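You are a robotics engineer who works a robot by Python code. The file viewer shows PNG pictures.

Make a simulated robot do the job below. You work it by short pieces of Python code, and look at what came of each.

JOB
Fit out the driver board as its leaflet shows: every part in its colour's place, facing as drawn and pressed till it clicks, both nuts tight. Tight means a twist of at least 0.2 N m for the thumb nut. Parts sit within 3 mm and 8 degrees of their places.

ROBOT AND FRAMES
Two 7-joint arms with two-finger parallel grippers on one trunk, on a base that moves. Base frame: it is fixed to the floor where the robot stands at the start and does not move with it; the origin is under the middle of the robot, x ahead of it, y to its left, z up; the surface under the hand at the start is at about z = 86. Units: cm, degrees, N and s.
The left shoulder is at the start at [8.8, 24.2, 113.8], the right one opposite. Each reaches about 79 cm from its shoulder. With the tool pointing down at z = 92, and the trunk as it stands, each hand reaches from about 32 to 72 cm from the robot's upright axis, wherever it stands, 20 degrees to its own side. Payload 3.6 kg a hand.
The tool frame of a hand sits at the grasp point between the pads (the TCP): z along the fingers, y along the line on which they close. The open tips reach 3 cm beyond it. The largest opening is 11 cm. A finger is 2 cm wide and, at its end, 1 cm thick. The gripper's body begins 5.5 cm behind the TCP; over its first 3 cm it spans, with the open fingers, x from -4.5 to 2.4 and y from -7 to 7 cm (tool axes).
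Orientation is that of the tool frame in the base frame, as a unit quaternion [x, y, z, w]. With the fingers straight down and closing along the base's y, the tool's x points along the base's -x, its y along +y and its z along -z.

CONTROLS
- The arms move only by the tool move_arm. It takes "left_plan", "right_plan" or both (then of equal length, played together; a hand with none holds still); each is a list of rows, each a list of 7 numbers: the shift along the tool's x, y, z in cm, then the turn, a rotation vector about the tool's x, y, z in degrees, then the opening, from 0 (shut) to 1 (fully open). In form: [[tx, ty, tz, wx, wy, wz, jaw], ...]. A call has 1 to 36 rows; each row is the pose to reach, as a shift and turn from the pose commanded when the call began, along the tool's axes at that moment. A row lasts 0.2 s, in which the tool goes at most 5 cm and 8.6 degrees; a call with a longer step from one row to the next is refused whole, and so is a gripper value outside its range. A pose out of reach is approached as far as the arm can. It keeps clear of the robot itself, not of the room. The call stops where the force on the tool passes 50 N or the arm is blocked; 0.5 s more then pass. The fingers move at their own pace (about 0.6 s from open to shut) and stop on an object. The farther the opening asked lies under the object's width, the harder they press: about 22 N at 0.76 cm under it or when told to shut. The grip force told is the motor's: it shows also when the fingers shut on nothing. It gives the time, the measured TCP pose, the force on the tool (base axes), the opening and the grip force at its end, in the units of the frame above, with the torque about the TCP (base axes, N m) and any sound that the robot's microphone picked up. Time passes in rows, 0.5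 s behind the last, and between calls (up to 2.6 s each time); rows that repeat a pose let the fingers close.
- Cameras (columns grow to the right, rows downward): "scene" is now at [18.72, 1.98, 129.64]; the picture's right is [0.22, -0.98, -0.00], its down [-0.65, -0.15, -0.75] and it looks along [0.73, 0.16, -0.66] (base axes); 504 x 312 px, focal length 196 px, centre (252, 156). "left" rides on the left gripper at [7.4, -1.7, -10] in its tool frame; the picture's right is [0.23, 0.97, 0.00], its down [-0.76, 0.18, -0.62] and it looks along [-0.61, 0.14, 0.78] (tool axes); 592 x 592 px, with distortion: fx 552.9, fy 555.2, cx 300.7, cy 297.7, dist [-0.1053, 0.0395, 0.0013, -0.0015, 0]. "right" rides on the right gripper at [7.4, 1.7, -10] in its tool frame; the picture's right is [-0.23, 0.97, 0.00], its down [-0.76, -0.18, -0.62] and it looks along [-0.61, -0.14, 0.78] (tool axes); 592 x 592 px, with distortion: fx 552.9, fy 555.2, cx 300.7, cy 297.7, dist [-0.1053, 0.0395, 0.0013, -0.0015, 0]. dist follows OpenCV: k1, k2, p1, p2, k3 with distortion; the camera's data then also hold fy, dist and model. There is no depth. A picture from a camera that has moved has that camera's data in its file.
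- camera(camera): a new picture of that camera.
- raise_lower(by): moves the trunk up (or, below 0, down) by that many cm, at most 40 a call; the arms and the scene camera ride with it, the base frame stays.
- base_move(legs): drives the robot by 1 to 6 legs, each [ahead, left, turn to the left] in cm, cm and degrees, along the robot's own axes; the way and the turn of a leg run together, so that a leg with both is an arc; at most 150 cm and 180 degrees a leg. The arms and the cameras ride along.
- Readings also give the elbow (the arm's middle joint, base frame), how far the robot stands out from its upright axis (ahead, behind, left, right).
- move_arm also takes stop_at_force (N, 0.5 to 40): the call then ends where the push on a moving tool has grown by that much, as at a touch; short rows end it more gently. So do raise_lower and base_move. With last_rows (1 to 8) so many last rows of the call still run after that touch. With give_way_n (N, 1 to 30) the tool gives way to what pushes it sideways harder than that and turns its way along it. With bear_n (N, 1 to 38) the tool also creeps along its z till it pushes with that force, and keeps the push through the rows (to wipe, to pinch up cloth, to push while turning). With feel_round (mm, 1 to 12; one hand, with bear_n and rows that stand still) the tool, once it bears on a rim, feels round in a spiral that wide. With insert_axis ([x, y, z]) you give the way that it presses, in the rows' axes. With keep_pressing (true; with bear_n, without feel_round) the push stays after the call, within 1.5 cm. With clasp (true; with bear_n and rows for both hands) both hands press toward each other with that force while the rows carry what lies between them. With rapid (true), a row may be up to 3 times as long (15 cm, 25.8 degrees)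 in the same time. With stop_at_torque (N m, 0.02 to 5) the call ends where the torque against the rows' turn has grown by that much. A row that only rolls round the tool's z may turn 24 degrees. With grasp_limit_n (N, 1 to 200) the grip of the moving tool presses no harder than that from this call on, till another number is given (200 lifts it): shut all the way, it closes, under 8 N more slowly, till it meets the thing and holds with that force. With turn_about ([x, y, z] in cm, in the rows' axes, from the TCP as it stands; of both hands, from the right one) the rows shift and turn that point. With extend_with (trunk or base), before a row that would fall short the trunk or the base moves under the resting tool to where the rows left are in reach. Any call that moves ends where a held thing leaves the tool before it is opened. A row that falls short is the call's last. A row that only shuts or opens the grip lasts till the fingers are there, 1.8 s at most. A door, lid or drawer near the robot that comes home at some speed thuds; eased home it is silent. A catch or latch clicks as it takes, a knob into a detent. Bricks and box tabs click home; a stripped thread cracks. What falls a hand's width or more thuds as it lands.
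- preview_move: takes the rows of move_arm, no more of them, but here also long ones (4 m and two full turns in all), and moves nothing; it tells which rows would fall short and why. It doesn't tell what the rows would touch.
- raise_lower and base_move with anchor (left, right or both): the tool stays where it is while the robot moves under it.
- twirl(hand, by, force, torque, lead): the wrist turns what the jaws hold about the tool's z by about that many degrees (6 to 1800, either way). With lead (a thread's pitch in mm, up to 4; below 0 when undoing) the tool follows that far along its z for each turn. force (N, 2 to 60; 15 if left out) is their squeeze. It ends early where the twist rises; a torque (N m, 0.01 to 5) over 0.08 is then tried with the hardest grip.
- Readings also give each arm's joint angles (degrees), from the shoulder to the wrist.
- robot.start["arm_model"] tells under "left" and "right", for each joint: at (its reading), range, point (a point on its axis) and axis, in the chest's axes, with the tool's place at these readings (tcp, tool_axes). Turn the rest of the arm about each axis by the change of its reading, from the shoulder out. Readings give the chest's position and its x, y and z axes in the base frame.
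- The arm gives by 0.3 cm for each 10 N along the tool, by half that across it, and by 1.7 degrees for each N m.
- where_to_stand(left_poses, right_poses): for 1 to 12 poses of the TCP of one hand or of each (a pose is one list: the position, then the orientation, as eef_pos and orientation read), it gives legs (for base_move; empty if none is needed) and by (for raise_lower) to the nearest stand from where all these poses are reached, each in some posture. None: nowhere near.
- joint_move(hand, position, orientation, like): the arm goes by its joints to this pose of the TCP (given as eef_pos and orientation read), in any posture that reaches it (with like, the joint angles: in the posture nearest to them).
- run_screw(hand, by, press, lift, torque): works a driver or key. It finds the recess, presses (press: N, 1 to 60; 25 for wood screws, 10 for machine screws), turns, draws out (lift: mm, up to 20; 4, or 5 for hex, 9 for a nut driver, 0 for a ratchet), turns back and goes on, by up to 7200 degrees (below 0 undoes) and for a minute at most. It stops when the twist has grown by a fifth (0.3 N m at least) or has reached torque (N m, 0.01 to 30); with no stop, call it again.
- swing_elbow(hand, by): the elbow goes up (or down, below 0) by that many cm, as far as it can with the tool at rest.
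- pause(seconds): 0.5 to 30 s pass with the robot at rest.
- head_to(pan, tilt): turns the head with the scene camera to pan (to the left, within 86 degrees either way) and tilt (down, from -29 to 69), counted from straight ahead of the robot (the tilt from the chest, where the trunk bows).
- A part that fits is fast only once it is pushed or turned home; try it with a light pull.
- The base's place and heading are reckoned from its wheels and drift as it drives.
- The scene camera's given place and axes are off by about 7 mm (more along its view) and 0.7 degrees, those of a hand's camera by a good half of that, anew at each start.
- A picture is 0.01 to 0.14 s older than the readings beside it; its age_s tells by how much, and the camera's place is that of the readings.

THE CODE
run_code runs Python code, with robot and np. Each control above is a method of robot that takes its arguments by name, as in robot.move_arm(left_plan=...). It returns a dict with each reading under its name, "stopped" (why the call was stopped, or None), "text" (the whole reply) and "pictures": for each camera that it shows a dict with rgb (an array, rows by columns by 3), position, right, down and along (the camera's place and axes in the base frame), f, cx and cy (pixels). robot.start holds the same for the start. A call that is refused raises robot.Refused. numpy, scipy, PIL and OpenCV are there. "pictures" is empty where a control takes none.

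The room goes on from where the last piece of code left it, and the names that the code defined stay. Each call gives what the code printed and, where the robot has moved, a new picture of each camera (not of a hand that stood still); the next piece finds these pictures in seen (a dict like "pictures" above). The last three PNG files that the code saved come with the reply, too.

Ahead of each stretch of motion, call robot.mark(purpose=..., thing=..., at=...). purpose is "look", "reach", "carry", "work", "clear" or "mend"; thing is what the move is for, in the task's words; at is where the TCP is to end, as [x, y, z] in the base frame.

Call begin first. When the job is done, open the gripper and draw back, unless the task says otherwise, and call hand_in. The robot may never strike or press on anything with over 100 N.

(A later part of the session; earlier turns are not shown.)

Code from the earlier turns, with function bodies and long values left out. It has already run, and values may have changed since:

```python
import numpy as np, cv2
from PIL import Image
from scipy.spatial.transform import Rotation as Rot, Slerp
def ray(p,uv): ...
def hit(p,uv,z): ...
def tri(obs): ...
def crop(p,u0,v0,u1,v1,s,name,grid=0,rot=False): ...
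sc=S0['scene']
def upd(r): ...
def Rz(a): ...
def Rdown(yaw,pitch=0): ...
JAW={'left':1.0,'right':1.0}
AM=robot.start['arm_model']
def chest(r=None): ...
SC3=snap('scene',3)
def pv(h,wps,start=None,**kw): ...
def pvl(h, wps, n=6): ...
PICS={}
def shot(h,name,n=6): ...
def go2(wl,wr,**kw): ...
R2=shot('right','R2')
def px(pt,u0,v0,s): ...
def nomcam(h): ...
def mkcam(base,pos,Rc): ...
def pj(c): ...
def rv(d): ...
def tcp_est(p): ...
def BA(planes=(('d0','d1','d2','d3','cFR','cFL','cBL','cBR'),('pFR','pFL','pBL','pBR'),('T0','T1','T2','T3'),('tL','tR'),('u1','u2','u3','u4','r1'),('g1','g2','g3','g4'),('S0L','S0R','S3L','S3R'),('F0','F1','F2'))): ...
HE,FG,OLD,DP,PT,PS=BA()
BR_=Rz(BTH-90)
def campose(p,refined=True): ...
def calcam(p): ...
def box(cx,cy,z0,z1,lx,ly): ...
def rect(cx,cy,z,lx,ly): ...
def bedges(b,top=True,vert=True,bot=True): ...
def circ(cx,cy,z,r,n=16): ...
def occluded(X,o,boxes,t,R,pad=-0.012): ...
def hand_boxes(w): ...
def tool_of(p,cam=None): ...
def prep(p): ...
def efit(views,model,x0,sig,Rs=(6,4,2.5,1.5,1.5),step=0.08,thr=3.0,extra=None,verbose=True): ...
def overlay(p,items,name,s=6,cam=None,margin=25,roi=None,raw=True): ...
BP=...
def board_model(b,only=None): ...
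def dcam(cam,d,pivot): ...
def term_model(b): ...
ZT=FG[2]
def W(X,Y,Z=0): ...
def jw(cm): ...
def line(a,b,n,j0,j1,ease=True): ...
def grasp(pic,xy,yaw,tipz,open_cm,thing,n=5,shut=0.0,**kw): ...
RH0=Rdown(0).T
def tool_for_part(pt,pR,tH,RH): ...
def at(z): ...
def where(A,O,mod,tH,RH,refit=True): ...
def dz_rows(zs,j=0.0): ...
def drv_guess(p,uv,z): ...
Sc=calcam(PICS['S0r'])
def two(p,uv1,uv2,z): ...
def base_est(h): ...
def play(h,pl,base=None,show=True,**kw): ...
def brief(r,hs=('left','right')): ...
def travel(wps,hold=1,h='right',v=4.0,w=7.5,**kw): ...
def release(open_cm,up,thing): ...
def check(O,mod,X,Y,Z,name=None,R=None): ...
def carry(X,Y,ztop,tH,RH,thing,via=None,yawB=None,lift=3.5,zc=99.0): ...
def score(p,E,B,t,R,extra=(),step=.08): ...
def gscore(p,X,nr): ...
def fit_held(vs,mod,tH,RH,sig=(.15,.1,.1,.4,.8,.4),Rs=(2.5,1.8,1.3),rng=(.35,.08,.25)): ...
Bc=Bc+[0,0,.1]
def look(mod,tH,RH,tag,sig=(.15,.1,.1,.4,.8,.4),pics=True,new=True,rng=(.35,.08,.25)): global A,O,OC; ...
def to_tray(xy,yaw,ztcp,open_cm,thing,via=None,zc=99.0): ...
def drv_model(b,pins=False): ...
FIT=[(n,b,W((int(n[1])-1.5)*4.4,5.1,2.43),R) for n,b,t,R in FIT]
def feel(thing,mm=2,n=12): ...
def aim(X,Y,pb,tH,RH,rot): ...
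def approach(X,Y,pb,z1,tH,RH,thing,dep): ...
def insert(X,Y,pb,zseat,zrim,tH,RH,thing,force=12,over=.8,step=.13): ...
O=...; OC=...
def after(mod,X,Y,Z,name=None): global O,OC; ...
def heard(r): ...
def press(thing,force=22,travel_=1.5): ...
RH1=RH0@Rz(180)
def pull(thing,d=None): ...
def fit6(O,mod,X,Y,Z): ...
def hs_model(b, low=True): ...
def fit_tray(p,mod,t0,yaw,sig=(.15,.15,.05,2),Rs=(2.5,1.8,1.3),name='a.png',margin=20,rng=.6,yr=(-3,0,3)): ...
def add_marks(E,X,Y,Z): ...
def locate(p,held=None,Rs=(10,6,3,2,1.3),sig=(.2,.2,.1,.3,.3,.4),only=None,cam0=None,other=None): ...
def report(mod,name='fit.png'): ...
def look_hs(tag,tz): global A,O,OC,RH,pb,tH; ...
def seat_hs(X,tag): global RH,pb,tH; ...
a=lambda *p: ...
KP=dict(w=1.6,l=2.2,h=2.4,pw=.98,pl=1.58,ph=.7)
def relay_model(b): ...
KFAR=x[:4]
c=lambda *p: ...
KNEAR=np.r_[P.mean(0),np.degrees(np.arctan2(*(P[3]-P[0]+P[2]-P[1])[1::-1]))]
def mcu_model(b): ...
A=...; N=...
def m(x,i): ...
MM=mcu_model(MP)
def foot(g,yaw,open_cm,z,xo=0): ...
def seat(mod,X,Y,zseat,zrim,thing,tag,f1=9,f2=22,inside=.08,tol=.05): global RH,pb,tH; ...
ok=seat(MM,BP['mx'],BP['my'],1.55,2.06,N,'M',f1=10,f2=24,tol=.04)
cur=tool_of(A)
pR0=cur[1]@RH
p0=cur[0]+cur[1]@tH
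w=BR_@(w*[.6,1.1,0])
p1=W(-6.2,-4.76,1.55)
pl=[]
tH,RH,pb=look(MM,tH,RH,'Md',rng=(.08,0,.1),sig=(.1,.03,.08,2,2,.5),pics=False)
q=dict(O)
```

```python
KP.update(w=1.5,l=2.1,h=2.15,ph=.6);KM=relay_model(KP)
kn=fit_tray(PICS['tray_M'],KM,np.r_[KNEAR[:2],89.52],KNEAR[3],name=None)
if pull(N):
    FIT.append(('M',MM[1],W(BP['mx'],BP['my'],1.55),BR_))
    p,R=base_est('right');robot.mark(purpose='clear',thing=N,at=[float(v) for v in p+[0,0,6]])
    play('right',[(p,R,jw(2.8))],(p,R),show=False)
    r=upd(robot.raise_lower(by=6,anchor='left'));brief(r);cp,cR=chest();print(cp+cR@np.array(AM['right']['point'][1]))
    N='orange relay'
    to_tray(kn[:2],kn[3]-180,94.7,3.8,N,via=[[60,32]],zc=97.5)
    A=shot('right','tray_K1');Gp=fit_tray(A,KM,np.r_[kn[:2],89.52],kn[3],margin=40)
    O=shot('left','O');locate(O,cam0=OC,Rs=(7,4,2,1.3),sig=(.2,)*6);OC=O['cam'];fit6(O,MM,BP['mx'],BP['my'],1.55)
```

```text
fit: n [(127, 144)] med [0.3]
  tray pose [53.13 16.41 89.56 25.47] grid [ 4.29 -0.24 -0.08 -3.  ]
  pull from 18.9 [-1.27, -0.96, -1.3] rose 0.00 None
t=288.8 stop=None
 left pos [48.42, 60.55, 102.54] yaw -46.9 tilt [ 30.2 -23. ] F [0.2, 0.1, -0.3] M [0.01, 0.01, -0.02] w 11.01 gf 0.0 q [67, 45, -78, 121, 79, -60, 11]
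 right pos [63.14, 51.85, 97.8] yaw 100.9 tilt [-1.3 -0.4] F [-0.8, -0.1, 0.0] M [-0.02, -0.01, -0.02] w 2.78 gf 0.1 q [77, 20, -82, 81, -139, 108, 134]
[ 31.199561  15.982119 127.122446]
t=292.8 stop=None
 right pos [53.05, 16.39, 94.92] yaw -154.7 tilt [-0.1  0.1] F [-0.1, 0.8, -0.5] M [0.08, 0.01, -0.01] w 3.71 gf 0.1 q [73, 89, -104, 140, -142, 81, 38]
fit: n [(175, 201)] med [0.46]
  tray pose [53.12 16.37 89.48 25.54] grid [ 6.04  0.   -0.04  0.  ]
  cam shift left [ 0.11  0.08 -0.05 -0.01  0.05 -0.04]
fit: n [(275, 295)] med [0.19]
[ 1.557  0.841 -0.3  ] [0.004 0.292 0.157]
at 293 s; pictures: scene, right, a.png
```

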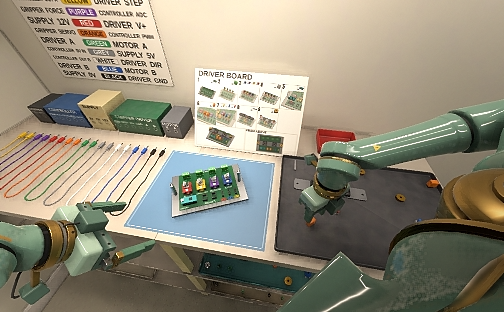

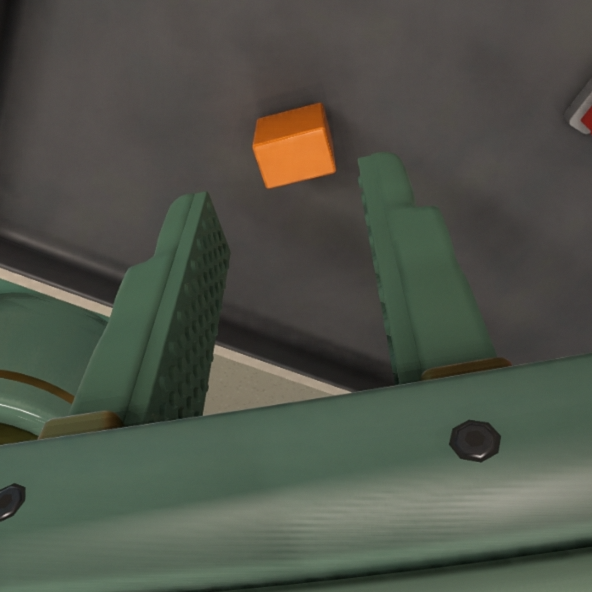

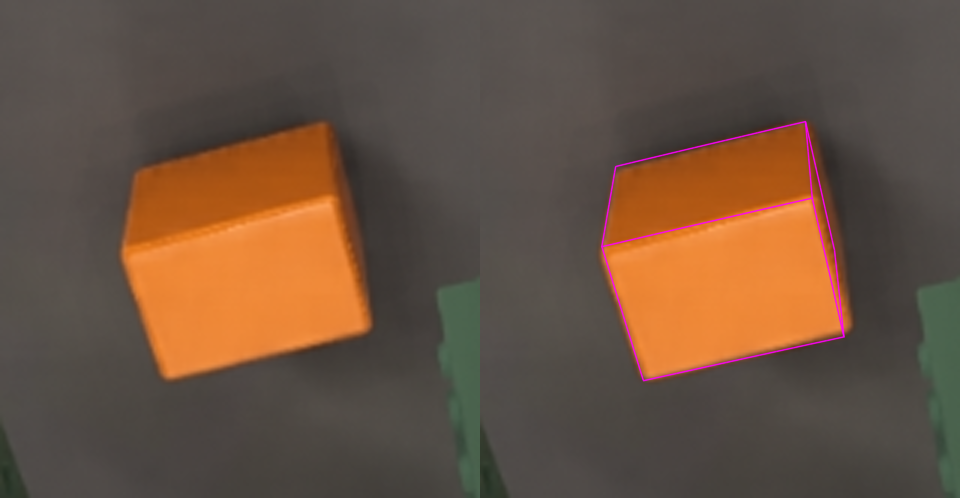

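```python
ks=['w','l','h'];vs=[A,PICS['tray_M'],PICS['tray_H4']];KP.update(l=2.18,w=1.54,h=2.1)
def m(x,i):
    b=dict(KP);b.update(zip(ks,x[12:]));return (*relay_model(b),x[4*i:4*i+3],Rz(x[4*i+3]),None)
x,sd=efit(vs,m,np.r_[Gp+[0,-.03,.04,0],kn,KFAR,1.54,2.18,2.1],np.r_[[.1,.1,.03,2]*3,.05,.05,.1],Rs=(2.5,1.8,1.3));print(x.round(2))
KP.update(zip(ks,x[12:].round(3).tolist()));KP['ph']=2.77-KP['h'];KM=relay_model(KP);Gp=x[:4]
r=grasp(A,Gp[:2],Gp[3]-180,89.52-1.2,3.2,N)
tz=r['right_eef_pos'][2]-89.53-.05;print(tz)
tH=np.array([0,-.005,tz]);RH=RH1
carry(-1.5,-4.7,3.62+1.1,tH,RH,N,via=[[59,30]],yawB=-259,zc=97.5)
tH,RH,pb=look(KM,tH,RH,'K0',sig=(.15,.01,.1,.3,.5,.3),rng=(.35,0,.25),pics=False);pb=report(KM)
```

```text
fit: n [(196, 201), (136, 145), (150, 154)] med [0.3, 0.42, 0.23]
[ 53.17  16.34  89.53  27.15  53.11  16.42  89.55  26.7   62.97 -29.03
  89.49 170.29   1.48   2.15   2.14]
t=294.7 stop=None
 right pos [53.22, 16.32, 91.02] yaw -152.6 tilt [ 0.1 -0.1] F [-0.07, -0.2, -0.06] M [0.0, -0.01, 0.02] w 2.08 gf 21.4 q [68, 85, -106, 135, -145, 75, 40]
1.4399999999999948
t=298.7 stop=None
 right pos [63.73, 47.76, 93.94] yaw 101.2 tilt [-0.   0.2] F [-0.6, 1.0, 0.5] M [0.0, 0.02, 0.03] w 2.08 gf 22.2 q [72, 27, -83, 87, -141, 102, 136]
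  cam shift right [-0.05 -0.09 -0.1   0.15 -0.27 -0.04]
  cam shift left [ 0.01 -0.02 -0.01  0.    0.06 -0.04]
fit: n [(52, 70), (82, 83)] med [0.19, 0.21]
  grid [-0.07  0.   -0.05] in tool [-0.08 -0.01  1.39  0.18  0.9  -0.16] sd [0.01 0.01 0.01 0.25 0.18 0.23]
part in board [-1.572 -4.774  4.449] [ 0.45 -0.6   0.53] tool [63.61 47.64 93.84]
part in board [-1.572 -4.774  4.449] [ 0.45 -0.6   0.53]
at 299 s; pictures: scene, right, fit.png
```

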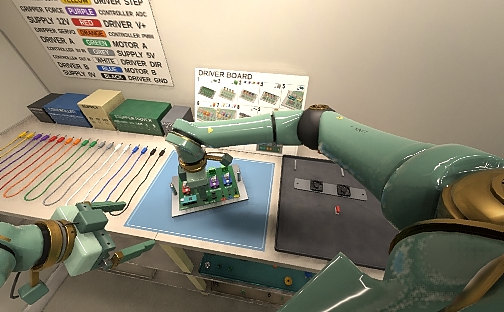

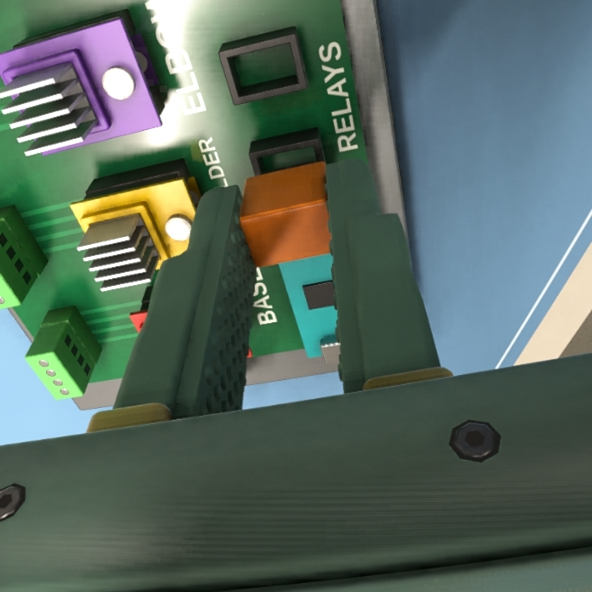

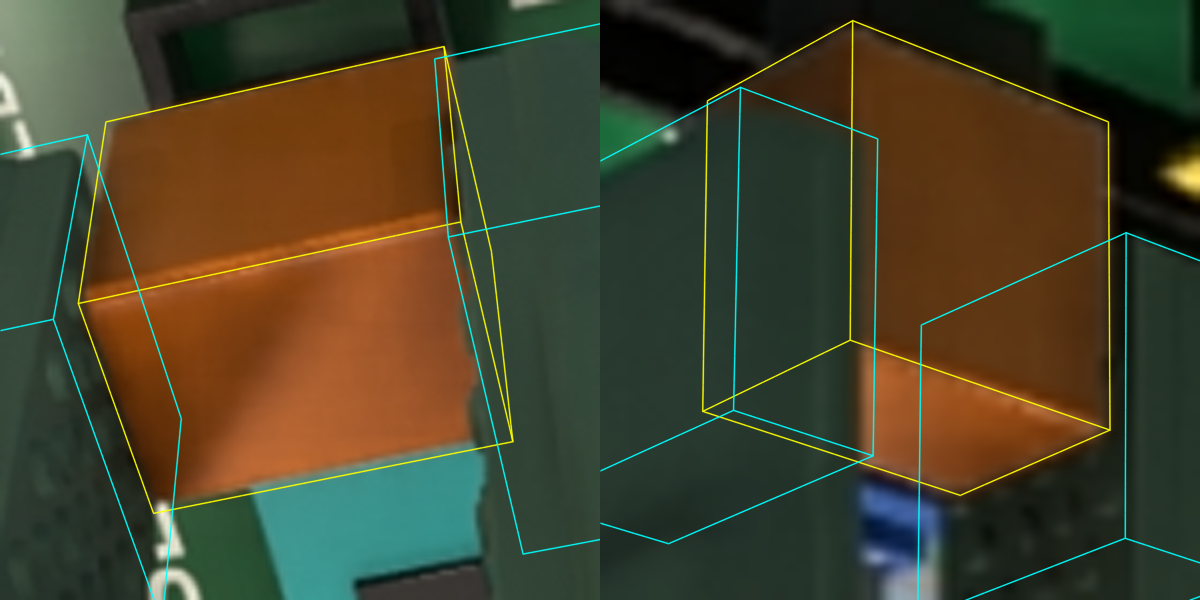

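```python
tH=np.array([-.04,-.01,1.39]);RH=RH1;t,R=tool_of(A);pb=BR_.T@(t+R@tH-Bc)
ok,z=insert(-1.5,-4.7,pb,3.0,3.62,tH,RH,N,force=12)
A=shot('right','K0ba');O=shot('left','K0bo');t,R=tool_of(A);locate(A,(KM[1],t+R@tH,R@RH));O['cam']=OC;pb=report(KM);print(ok)
```

```text
t=301.5 stop=stopped in row 11 (right hand): the force on the tool changed by as much as was asked; the commanded pose now 
 right pos [63.66, 47.64, 93.24] yaw 100.6 tilt [ 0.1 -0.1] F [-0.1, -2.3, 1.2] M [-0.08, 0.03, -0.03] w 2.08 gf 22.1 q [71, 27, -83, 86, -141, 101, 136]
  origin height now about 3.75 (seat 3.00, rim 3.62)
  cam shift right [-0.01 -0.04 -0.16  0.18 -0.12  0.02]
part in board [-1.497 -4.772  3.603] [ 0.19  0.1  -0.05]
False
at 302 s; pictures: scene, right, fit.png
```

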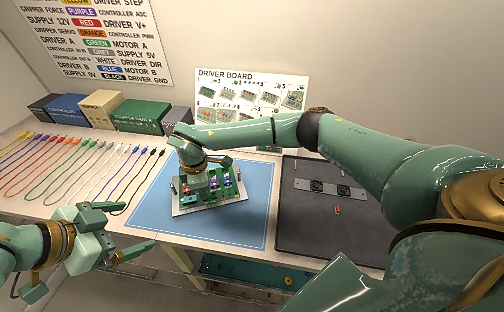

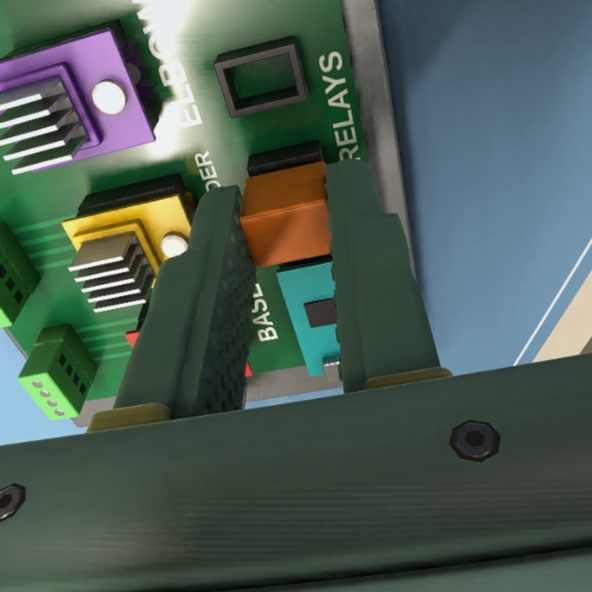

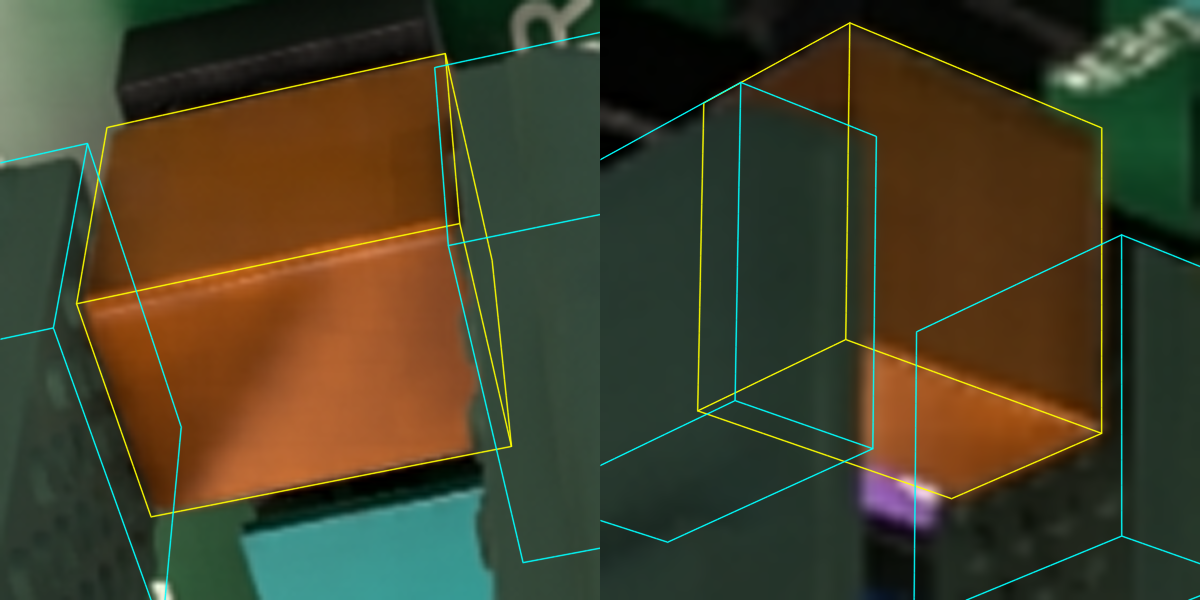

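```python
def slide_press(X,Y,pb,thing,force=18,depth=1.5,gain=1.25):
    cur=tool_of(A);e=BR_@np.array([X-pb[0],Y-pb[1],0])
    seq=[(.6,-.03),(gain,.0),(gain,.08),(gain,.2)]+[(1.0,z) for z in np.arange(.35,depth,.15)]
    robot.mark(purpose='work',thing=thing,at=[float(v) for v in cur[0]+e-[0,0,.6]])
    r=play('right',[(cur[0]+e*g-[0,0,z],cur[1],0) for g,z in seq],cur,stop_at_force=force);return heard(r)
ok=slide_press(-1.5,-4.7,pb,N)
A=shot('right','K0ca');O=shot('left','K0co');t,R=tool_of(A);locate(A,(KM[1],t+R@tH,R@RH));O['cam']=OC;t,R=tool_of(A);pb=BR_.T@(t+R@tH-Bc);print(ok,pb)
```

```text
t=304.1 stop=None
 right pos [63.83, 47.6, 92.49] yaw 100.6 tilt [0.2 0. ] F [0.1, -5.5, 19.1] M [-0.2, 0.07, 0.0] w 2.08 gf 22.0 q [70, 26, -83, 85, -141, 100, 136]
 heard: snap
  cam shift right [-0.06 -0.02 -0.13  0.2  -0.2   0.07]
True [-1.50468754 -4.71618088  3.01746512]
at 304 s; pictures: scene, right
```

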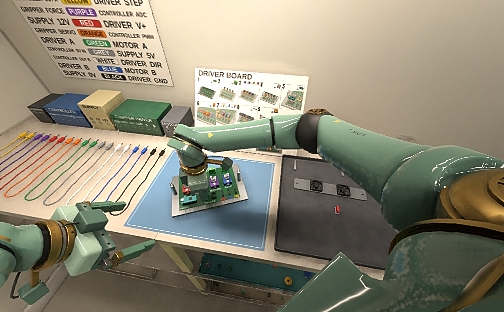

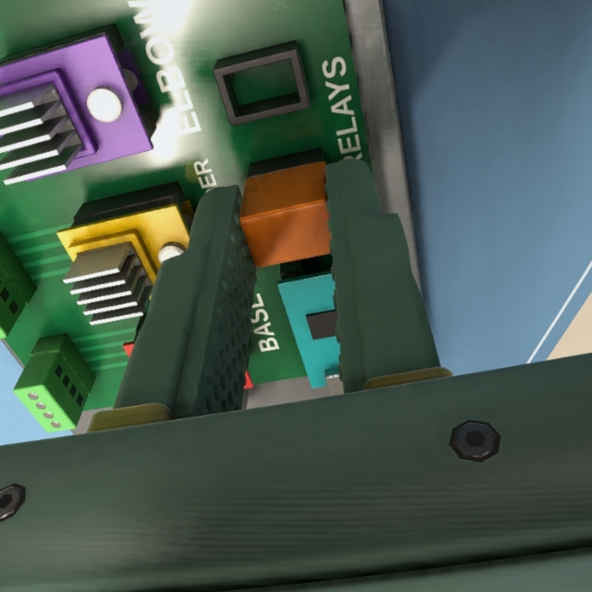

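```python
if pull(N):
    FIT.append(('K0',KM[1],W(-1.5,-4.7,3.02),BR_))
    release(3.0,5,N)
    to_tray(KFAR[:2],KFAR[3]-360,94.7,3.6,N,via=[[61,28],[61,-4]],zc=97.5)
    A=shot('right','tray_K2');Gp=fit_tray(A,KM,np.r_[KFAR[:2],89.52],KFAR[3],name=None)
    q=dict(A);q['rgb']=(255*(A['rgb']/255.)**.6).astype('u1')
    overlay(q,[foot(Gp,Gp[3],3.1,88.0),(*KM,Gp[:3],Rz(Gp[3]),(255,0,255))],'a.png',roi=(170,40,420,260),raw=False,s=3)
    after(KM,-1.5,-4.7,3.02)
```

```text
pull from 19.1 [0.53, -1.8, 2.61] rose 0.00 None
  pull from 2.61 [0.86, -0.68, -4.36] rose 0.00 None
t=314.2 stop=None
 right pos [63.12, -29.15, 94.49] yaw 170.9 tilt [-0.3  0.1] F [-0.7, 0.5, -0.1] M [-0.02, 0.0, -0.02] w 3.58 gf 0.0 q [71, 100, -116, 49, -68, 68, -44]
fit: n [(166, 201)] med [0.26]
  tray pose [ 62.95 -29.22  89.4  170.06] grid [ 5.54  0.04 -0.2   0.  ]
  cam shift left [-0.01 -0.    0.01  0.   -0.01  0.05]
fit: n [(176, 176)] med [0.37]
  seat z [3.038] [0.007]
at 314 s; pictures: scene, right, a.png
```

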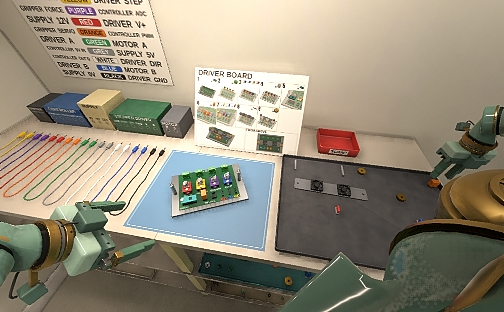

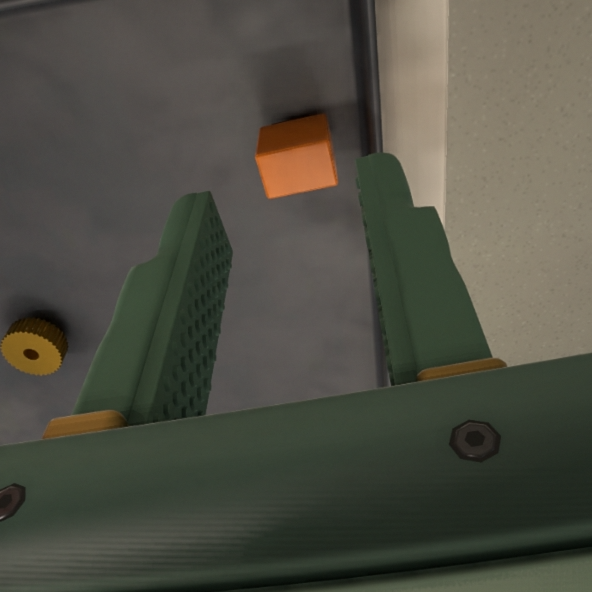

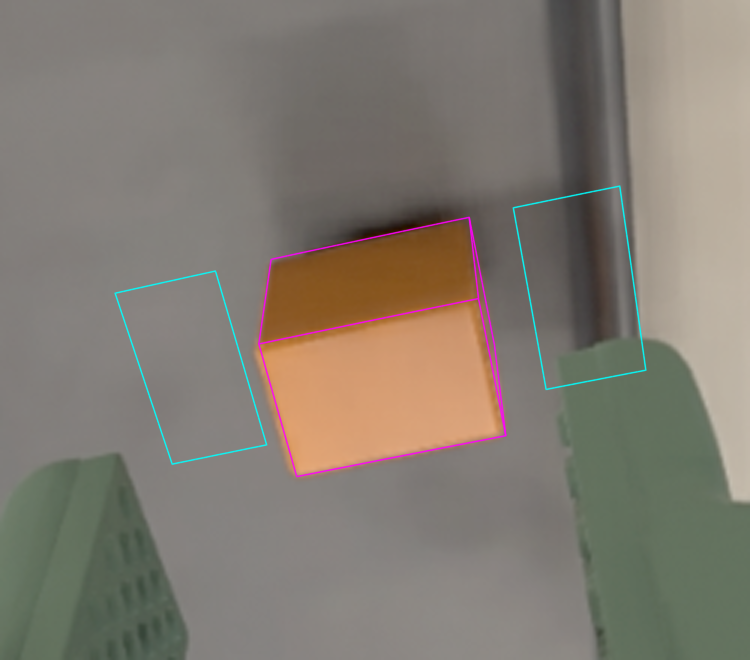

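```python
p=PICS['tray_H3'];c=calcam(p);print(p['rgb'][180:235:2,330].mean(1).round())
b=hit(c,(330,186),86.76);n=np.array([.966,-.259,0])
for v in (212,216,220):
    d=ray(c,(330,v))[0];o=c['position'];print(v,(o+d*((b-o)@n)/(d@n)).round(2))
p=PICS['S0r'];print(p['rgb'][320:342,300].mean(1).round());b=hit(Sc,(300,327),86.76)
for v in (334,336,338):
    d=ray(Sc,(300,v))[0];o=Sc['position'];print(v,(o+d*((b-o)@n)/(d@n)).round(2))
```

```text
[ 38.  38.  40.  36.  31.  24.  24.  23.  23.  25.  26.  27.  27.  28.
  28.  29.  31.  33.  53.  60.  63. 153. 154. 154. 157. 159. 160. 163.]
212 [37.8  -7.29 88.44]
216 [37.8  -7.28 88.67]
220 [37.81 -7.27 88.91]
[ 73.  74.  72.  71.  70.  75.  83.  78.  56.  38.  31.  31.  33.  35.
  37.  40.  42.  48.  70. 112. 150. 157.]
334 [ 70.21 -21.47  87.88]
336 [ 70.21 -21.47  88.19]
338 [ 70.21 -21.47  88.5 ]
at 314 s; pictures: none, as the robot has not moved
```

```python
E,B=KM
x,sd=efit([A],lambda x,i:(E,B,x[:3],Rz(x[3]),None),np.r_[Gp[0]+.03,Gp[1]+.03,89.52,Gp[3]],[.1,.1,.02,1],Rs=(2.5,1.5));print(x.round(2));Gp=x
r=grasp(A,Gp[:2],Gp[3],88.72,3.0,N,stop_at_force=5)
if r['stopped'] is None and 1.9<r['right_width']<2.3:
    tz=r['right_eef_pos'][2]-89.53-.05;print(tz)
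    tH=np.array([0,-.005,tz]);RH=RH1
    carry(1.4,-4.7,3.62+1.1,tH,RH,N,via=[[61,-4],[61,28]],yawB=-259,zc=98.5)
    tH,RH,pb=look(KM,tH,RH,'K1',sig=(.15,.01,.1,.2,.15,.3),rng=(.35,0,.25),pics=False);pb=report(KM)
```

```text
fit: n [(197, 202)] med [0.62]
[ 62.99 -29.21  89.51 168.88]
t=316.7 stop=None
 right pos [63.0, -29.14, 91.54] yaw 168.7 tilt [ 0.2 -0.4] F [0.07, 0.0, -0.05] M [-0.02, -0.06, 0.03] w 2.09 gf 22.1 q [72, 96, -128, 45, -54, 62, -45]
1.960000000000005
t=321.5 stop=None
 right pos [64.41, 44.77, 94.67] yaw 100.7 tilt [0.3 0.2] F [-0.2, -0.3, -0.5] M [-0.03, 0.03, 0.0] w 2.11 gf 21.9 q [68, 32, -77, 91, -146, 106, 132]
  cam shift right [-0.02 -0.01 -0.08 -0.   -0.15  0.05]
  cam shift left [ 0.01  0.02 -0.01 -0.03  0.01 -0.04]
fit: n [(86, 88), (113, 115)] med [0.44, 0.51]
  grid [-0.17  0.    0.1 ] in tool [-0.16  0.    2.03 -0.14  0.   -0.04] sd [0.01 0.01 0.01 0.18 0.13 0.25]
part in board [ 1.291 -4.524  4.533] [0.36 0.1  0.09] tool [64.4  44.8  94.56]
part in board [ 1.291 -4.524  4.533] [0.36 0.1  0.09]
at 322 s; pictures: scene, right, fit.png
```

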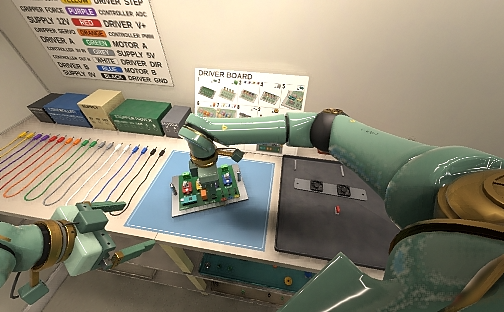

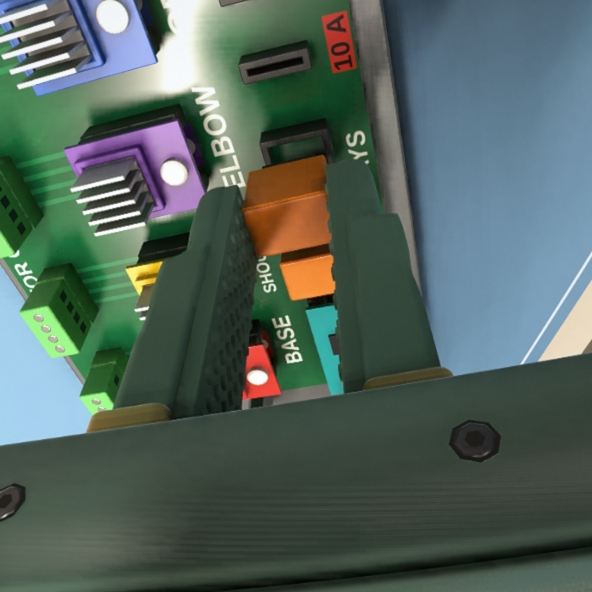

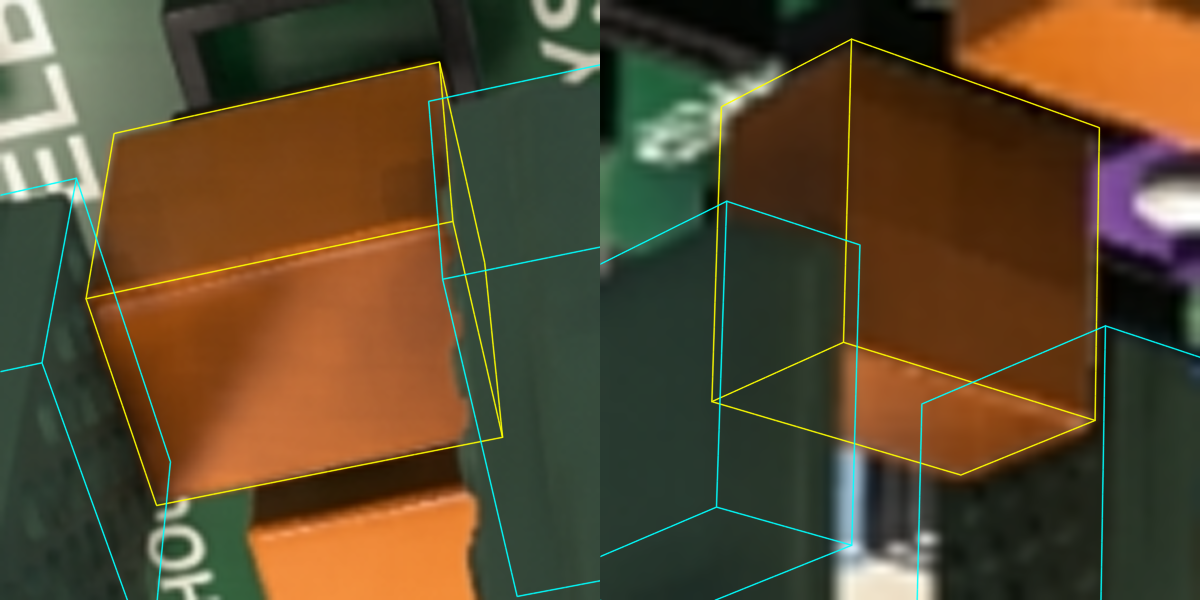

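```python
ct=mkcam(R2,*HE['right'])
for uv in ((372.6,154.3),(412,153),(424,172),(434,202),(457,202),(476,250)):
    d=ray(ct,uv)[0];o=ct['position'];X=o+d*(.9-o[0])/d[0];print(uv,'thick %.2f above tip %.2f'%(X[1]-4.49/2,ZT-X[2]))
ims=[cv2.resize(p['rgb'][max(v-hw,0):max(v-hw,0)+2*hw,u-hw:u+hw],(450,450),interpolation=cv2.INTER_CUBIC) for p,u,v,hw in ((PICS['G3a'],272,322,45),(PICS['tray_H1'],170,45,50),(PICS['G3a'],192,177,45))]
Image.fromarray(np.concatenate(ims,1)).save('a.png')
```

```text
(372.6, 154.3) thick 0.08 above tip -0.15
(412, 153) thick 1.00 above tip 0.23
(424, 172) thick 1.09 above tip 1.30
(434, 202) thick 1.05 above tip 2.65
(457, 202) thick 1.48 above tip 2.83
(476, 250) thick 1.43 above tip 4.54
at 322 s; pictures: a.png
```

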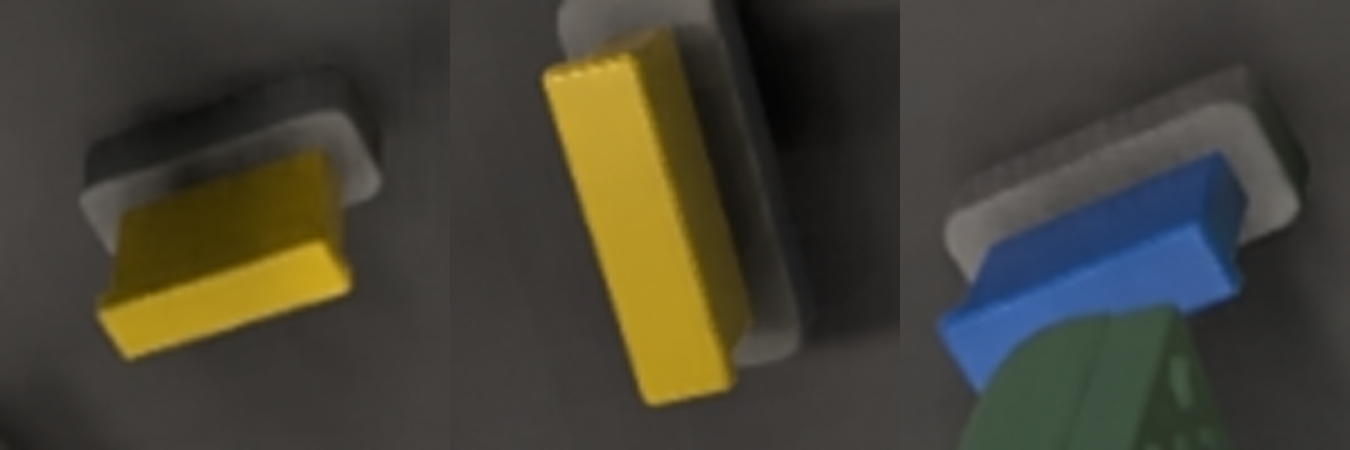

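```python
def hand_boxes(w):
    B=[(np.array([-4.5,-7.5,-9]),np.array([2.0,7.5,-5.6]))]
    for s in (-1,1):
        for z0,z1,th in ((-0.1,FG[2],1.0),(-6,0.1,1.45)):
            y=sorted([s*w/2,s*(w/2+th+.08)]);B.append((np.array([-1.02,y[0],z0]),np.array([1.02,y[1],z1])))
    return B
Gc=calcam(PICS['G3a']);H1=calcam(PICS['tray_H1'])
g=lambda *p:px(p,227,277,5);h_=lambda *p:px((p[0]-450,p[1]),120,0,4.5)
q=[tri([(Gc,g(*u)),(H1,h_(*v))]) for u,v in (((97,312),(647,408)),((127,361),(736,388)),((354,287),(634,52)),((323,240),(541,72)))]
for X,e in q: print(X.round(2),e)
P=np.array([X for X,e in q]);cF=P.mean(0);yF=np.degrees(np.arctan2(*(P[1]-P[0]+P[2]-P[3])[1::-1]));print(cF,yF)
FP=dict(w=.55,l=1.92,c=.2,bw=.5,bl=1.76,h=1.2,pw=.1,pl=1.45,ph=.6)
def fuse_model(b,blade=False):
    B=[box(0,0,-b['c'],0,b['w'],b['l']),box(0,0,-b['h'],-b['c'],b['bw'],b['bl']),box(0,0,-b['h']-b['ph'],-b['h'],b['pw'],b['pl'])]
    return bedges(B[0],bot=False)+bedges(B[1],top=False)+(bedges(B[2],top=False) if blade else []),B
ks=['w','l','bw','bl','h'];vs=[PICS['G3a'],PICS['tray_H1'],PICS['S0r']]
def m(x,i):
    b=dict(FP);b.update(zip(ks,x[12:]));return (*fuse_model(b),x[4*i:4*i+3],Rz(x[4*i+3]),None)
x,sd=efit(vs,m,np.r_[[*cF,yF]*3,[FP[k] for k in ks]],np.r_[[.1,.1,.03,2]*3,.04,.05,.04,.05,.15],Rs=(4,2.5,1.8,1.3));print(x.round(2))
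FP.update(zip(ks,x[12:].round(3).tolist()));FM=fuse_model(FP);FU={'yellow':x[:4]}
ims=[cv2.resize(overlay(vs[i],[(*FM,x[4*i:4*i+3],Rz(x[4*i+3]),(255,0,255))],None,margin=10,raw=False,s=8),(500,520)) for i in (0,1)]
Image.fromarray(np.concatenate(ims,1)).save('a.png')
FU['blue']=fit_tray(PICS['S0r'],FM,hit(Sc,(313,151.5),x[2]),yF,name=None,rng=.2)
rr=hit(calcam(PICS['tray_K1']),(590,118),x[2]);print('red end',rr, hit(Sc,(586,160),x[2]))
print(hit(sc,(263.5,174.5),x[2]),hit(SC3,(373.5,196.5),x[2]))
```

```text
[ 47.7  -21.38  88.55] [array([-1.3,  0.5]), array([-0.1, -2. ])]
[ 47.56 -21.92  88.54] [array([-0.9,  0.3]), array([-0.1, -1.4])]
[ 49.42 -22.38  88.53] [array([-1. ,  0.3]), array([-0.1, -1.7])]
[ 49.55 -21.86  88.55] [array([-0.7,  0.2]), array([-0.1, -1.2])]
[ 48.55468801 -21.88548777  88.54181722] -104.27962803732811
fit: n [(109, 112), (94, 104), (105, 106)] med [0.16, 0.23, 0.34]
[  48.59  -21.91   88.54 -104.8    48.52  -21.86   88.54 -104.64   48.66
  -21.97   88.55 -105.56    0.55    1.91    0.44    1.71    1.17]
fit: n [(70, 85)] med [0.23]
  tray pose [  50.29  -15.6    88.54 -103.41] grid [7.02 0.   0.04 0.  ]
red end [56.0591659   7.61653296 88.53671351] [56.00612436  6.95385149 88.53671351]
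[57.00783262  7.22646157 88.53671351] [56.13133223  6.89285485 88.53671351]
at 322 s; pictures: a.png
```

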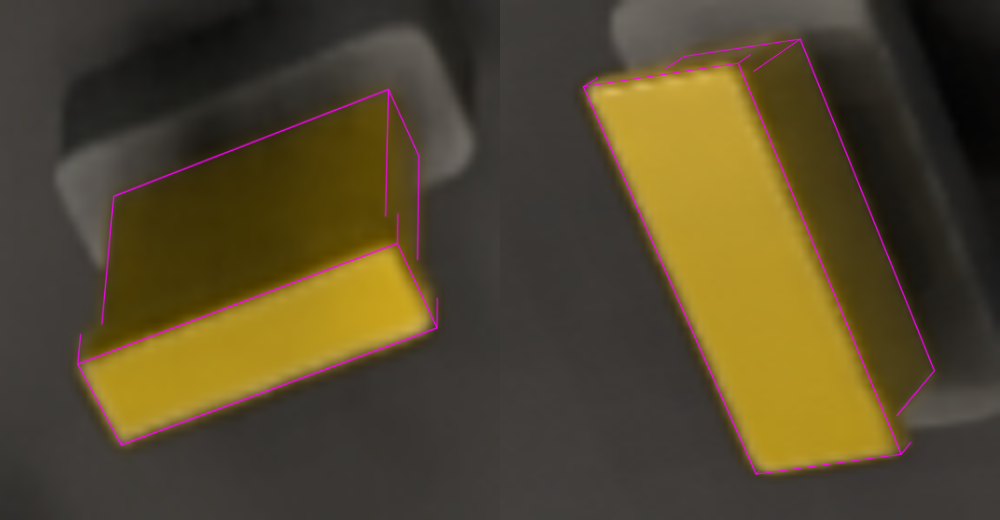

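```python
FP.update(w=.55,l=1.9,bw=.47,bl=1.74,h=1.17);FM=fuse_model(FP)
def relook(mod,tag):
    global A,O,pb
    A=shot('right',tag+'a');O=shot('left',tag+'o');t,R=tool_of(A);locate(A,(mod[1],t+R@tH,R@RH));O['cam']=OC
    t,R=tool_of(A);pb=BR_.T@(t+R@tH-Bc);print('  part in board',pb.round(3),Rot.from_matrix(BR_.T@R@RH).as_rotvec(degrees=True).round(2));return pb
ok,z=insert(1.4,-4.71,pb,3.0,3.62,tH,RH,N,force=14,over=1.0)
if not ok:
    relook(KM,'K1b')
    if np.abs(pb[:2]-[1.4,-4.71]).max()<.2: ok=slide_press(1.4,-4.71,pb,N)
if ok and pull(N):
    FIT.append(('K1',KM[1],W(1.4,-4.7,3.02),BR_))
    release(3.0,4.5,N)
    N='red fuse'
    to_tray([56.6,6.8],-194.6,93.8,2.8,N,via=[[61,28]],zc=97)
    A=shot('right','tray_F0');Gp=fit_tray(A,FM,[56.6,6.8,88.54],-104.6,margin=40,rng=.9)
    after(KM,1.4,-4.7,3.02)
```

```text
t=324.5 stop=stopped in row 12 (right hand): the force on the tool changed by as much as was asked; the commanded pose now 
 right pos [64.17, 44.66, 93.64] yaw 100.5 tilt [0.6 0.2] F [0.8, -1.3, 2.2] M [-0.06, -0.05, 0.0] w 2.11 gf 22.0 q [67, 32, -78, 91, -146, 105, 133]
  origin height now about 3.50 (seat 3.00, rim 3.62)
  cam shift right [ 0.03 -0.08 -0.04  0.1  -0.24  0.01]
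  part in board [ 1.381 -4.793  3.56 ] [0.71 0.09 0.04]
t=327.7 stop=stopped in row 12 (right hand): the force on the tool changed by as much as was asked; the commanded pose now 
 right pos [64.2, 44.67, 93.18] yaw 100.6 tilt [0.2 0.1] F [0.0, -1.8, 2.3] M [-0.05, 0.01, -0.01] w 2.11 gf 21.8 q [66, 32, -78, 90, -146, 105, 132]
 heard: snap
  pull from 2.3 [1.91, -0.22, -3.43] rose 0.01 None
t=333.7 stop=None
 right pos [56.43, 6.52, 93.91] yaw 165.5 tilt [-0.5 -0.1] F [0.3, 0.7, 0.2] M [0.0, -0.01, 0.02] w 2.82 gf 0.1 q [53, 103, -88, 130, -127, 64, 59]
fit: n [(83, 110)] med [0.39]
  tray pose [  56.31    6.91   88.53 -104.56] grid [ 5.61 -0.3   0.1   0.  ]
  cam shift left [ 0.01 -0.01 -0.01 -0.02  0.   -0.02]
fit: n [(158, 160)] med [0.41]
  seat z [3.033] [0.008]
at 334 s; pictures: scene, right, a.png
```

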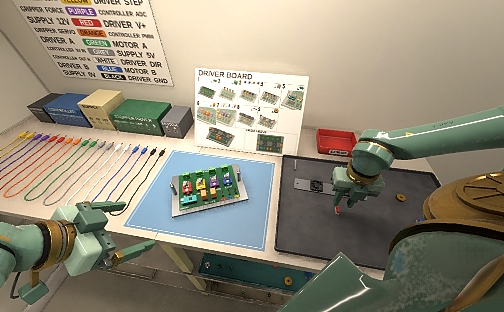

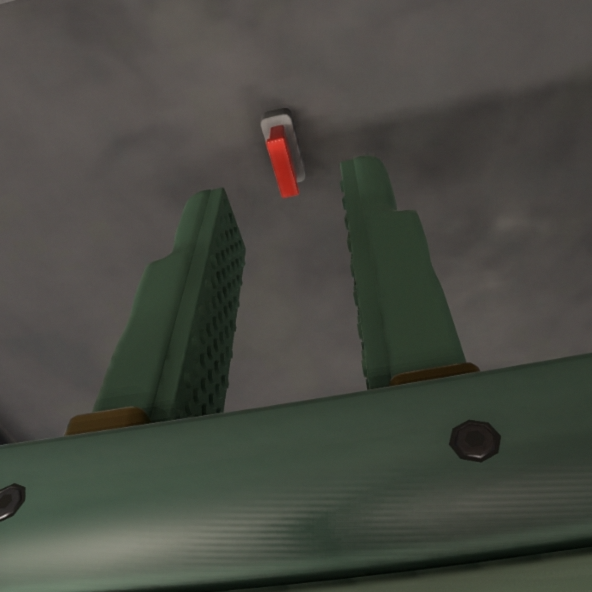

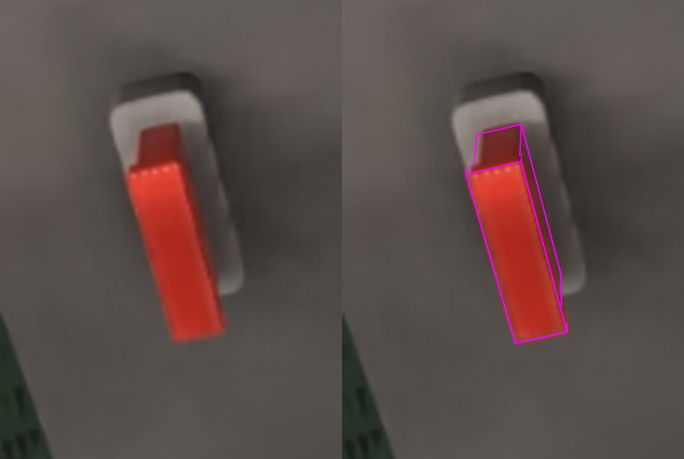

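```python
RH2=RH0@Rz(90)
def grasp_fuse(Gp,tag):
    global A
    cur=tool_of(A);Rg=Rdown(Gp[3]-90);tgt=np.r_[Gp[:2],Gp[2]-.75+ZT]-Rg@[.08,0,0]
    robot.mark(purpose='reach',thing=N,at=[float(v) for v in tgt])
    w=Rot.from_matrix(cur[1].T@Rg).as_rotvec();pl=[];t1=tgt+[0,0,.35]
    for t in np.arange(1,6)/5:
        s=t*t*(3-2*t);t2=min(t*1.6,1);s2=t2*t2*(3-2*t2)
        pl.append((cur[0]+(t1-cur[0])*[s2,s2,s],cur[1]@Rot.from_rotvec(w*s2).as_matrix(),JAW['right']+(jw(1.9)-JAW['right'])*s2))
    play('right',pl,cur,show=False)
    A=shot('right',tag);cur=tool_of(A)
    g=fit_tray(A,FM,Gp[:3],Gp[3],name=None,rng=.3,yr=(0,),sig=(.1,.1,.05,.5))
    tgt=np.r_[g[:2],g[2]-.75+ZT]-Rg@[.08,0,0];print('  shift',(cur[1].T@(tgt-cur[0])).round(2))
    r=play('right',[(tgt,cur[1],jw(1.5))]*2+[(tgt,cur[1],0)]*2,cur)
    return r
r=grasp_fuse(Gp,'tray_F0b')
B_=shot('right','tray_F0c');crop(B_,220,130,360,270,5,'a.png')
```

```text
fit: n [(100, 110)] med [0.38]
  tray pose [  56.37    6.93   88.53 -104.18] grid [5.26 0.06 0.02 0.  ]
  shift [0.01 0.19 0.53]
t=336.3 stop=None
 right pos [56.35, 6.9, 90.36] yaw 165.4 tilt [ 0.2 -0.1] F [-0.14, 0.06, 0.13] M [-0.03, -0.01, 0.0] w 0.44 gf 22.1 q [50, 98, -92, 126, -132, 59, 65]
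at 336 s; pictures: scene, right, a.png
```

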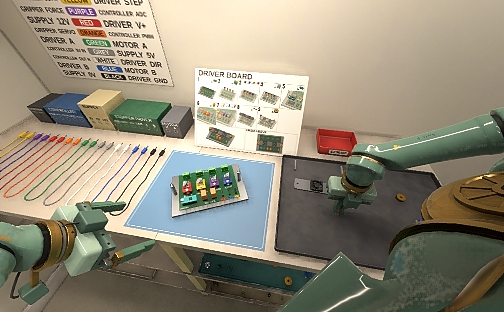

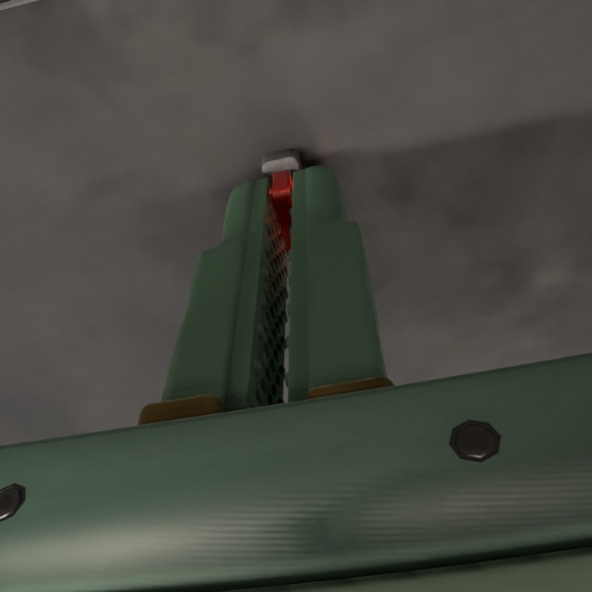

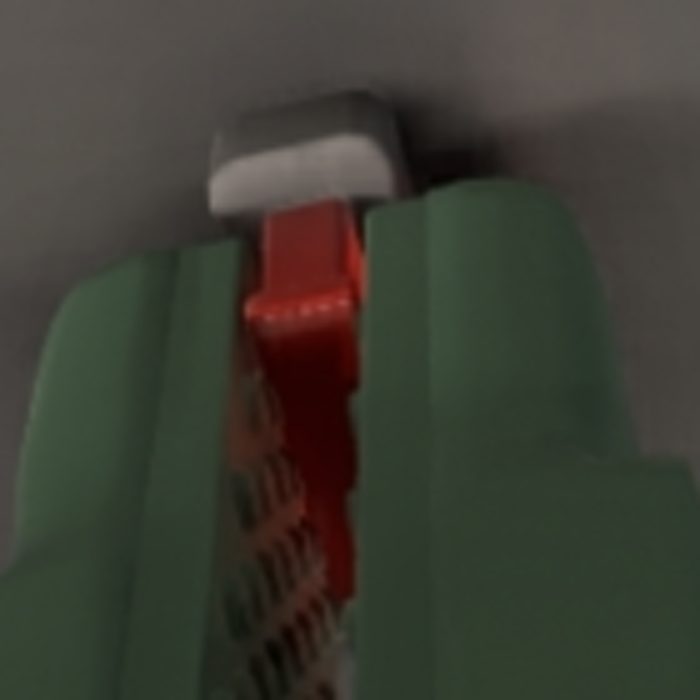

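```python
robot.mark(purpose='carry',thing=N,at=[float(v) for v in W(4.2,-4.7,5.4)])
r=upd(robot.move_arm(right_plan=dz_rows([-.3,-.8,-1.6]),stop_at_force=12));brief(r,('right',))
C_=shot('right','tray_F0d',2);crop(C_,220,100,360,240,4,'a.png')
```

```text
t=337.4 stop=None
 right pos [56.25, 6.88, 91.91] yaw 165.4 tilt [ 0.2 -0.1] F [0.2, -0.1, 0.3] M [-0.01, 0.01, 0.0] w 0.44 gf 22.2 q [51, 100, -90, 128, -130, 61, 63]
at 337 s; pictures: scene, right, a.png
```

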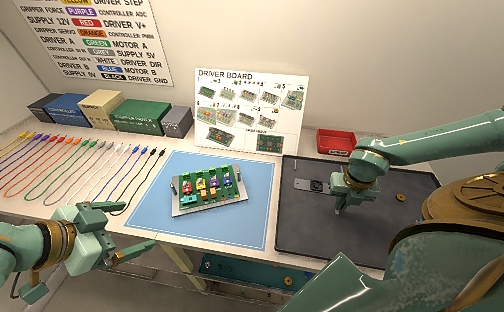

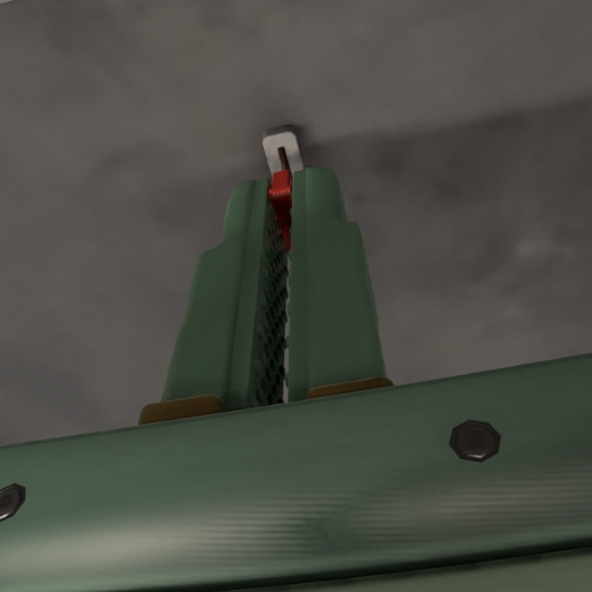

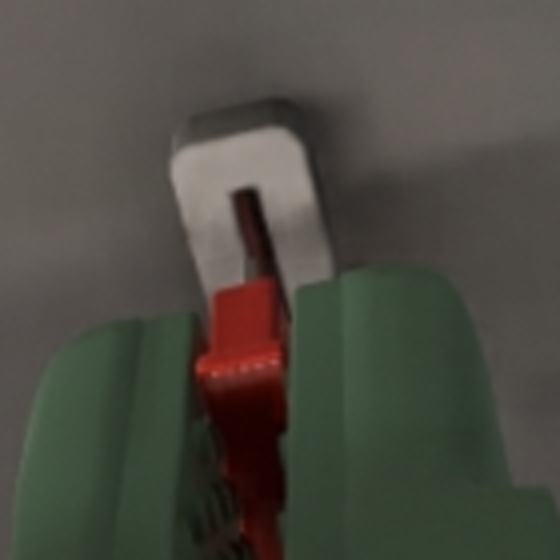

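```python
tH=np.array([.08,-.005,1.84]);RH=RH2;FMb=fuse_model(FP,True)
carry(4.2,-4.7,2.62+1.1,tH,RH,N,via=[[61,26]],yawB=-169,zc=97.3,lift=2)
tH,RH,pb=look(FMb,tH,RH,'F0',sig=(.15,.02,.1,.6,.4,.3),rng=(.25,0,.25),pics=False);pb=report(FMb)
```

```text
t=340.4 stop=None
 right pos [64.74, 42.08, 93.7] yaw -169.3 tilt [-0.2  0.1] F [-0.5, -0.9, -0.5] M [-0.02, -0.02, 0.02] w 0.44 gf 22.0 q [72, 37, -85, 94, -138, 99, 46]
  cam shift right [ 0.03  0.04 -0.05  0.03 -0.19  0.  ]
  cam shift left [-0.    0.01  0.01 -0.04 -0.01 -0.01]
fit: n [(11, 14), (34, 38)] med [0.4, 0.42]
  grid [-0.  0. -0.] in tool [ 0.06 -0.01  1.85  0.08  0.02  0.02] sd [0.02 0.01 0.02 0.49 0.38 0.29]
part in board [ 4.118 -4.707  3.776] [ 0.03  0.21 -0.11] tool [64.68 42.13 93.63]
part in board [ 4.118 -4.707  3.776] [ 0.03  0.21 -0.11]
at 340 s; pictures: scene, right, fit.png
```

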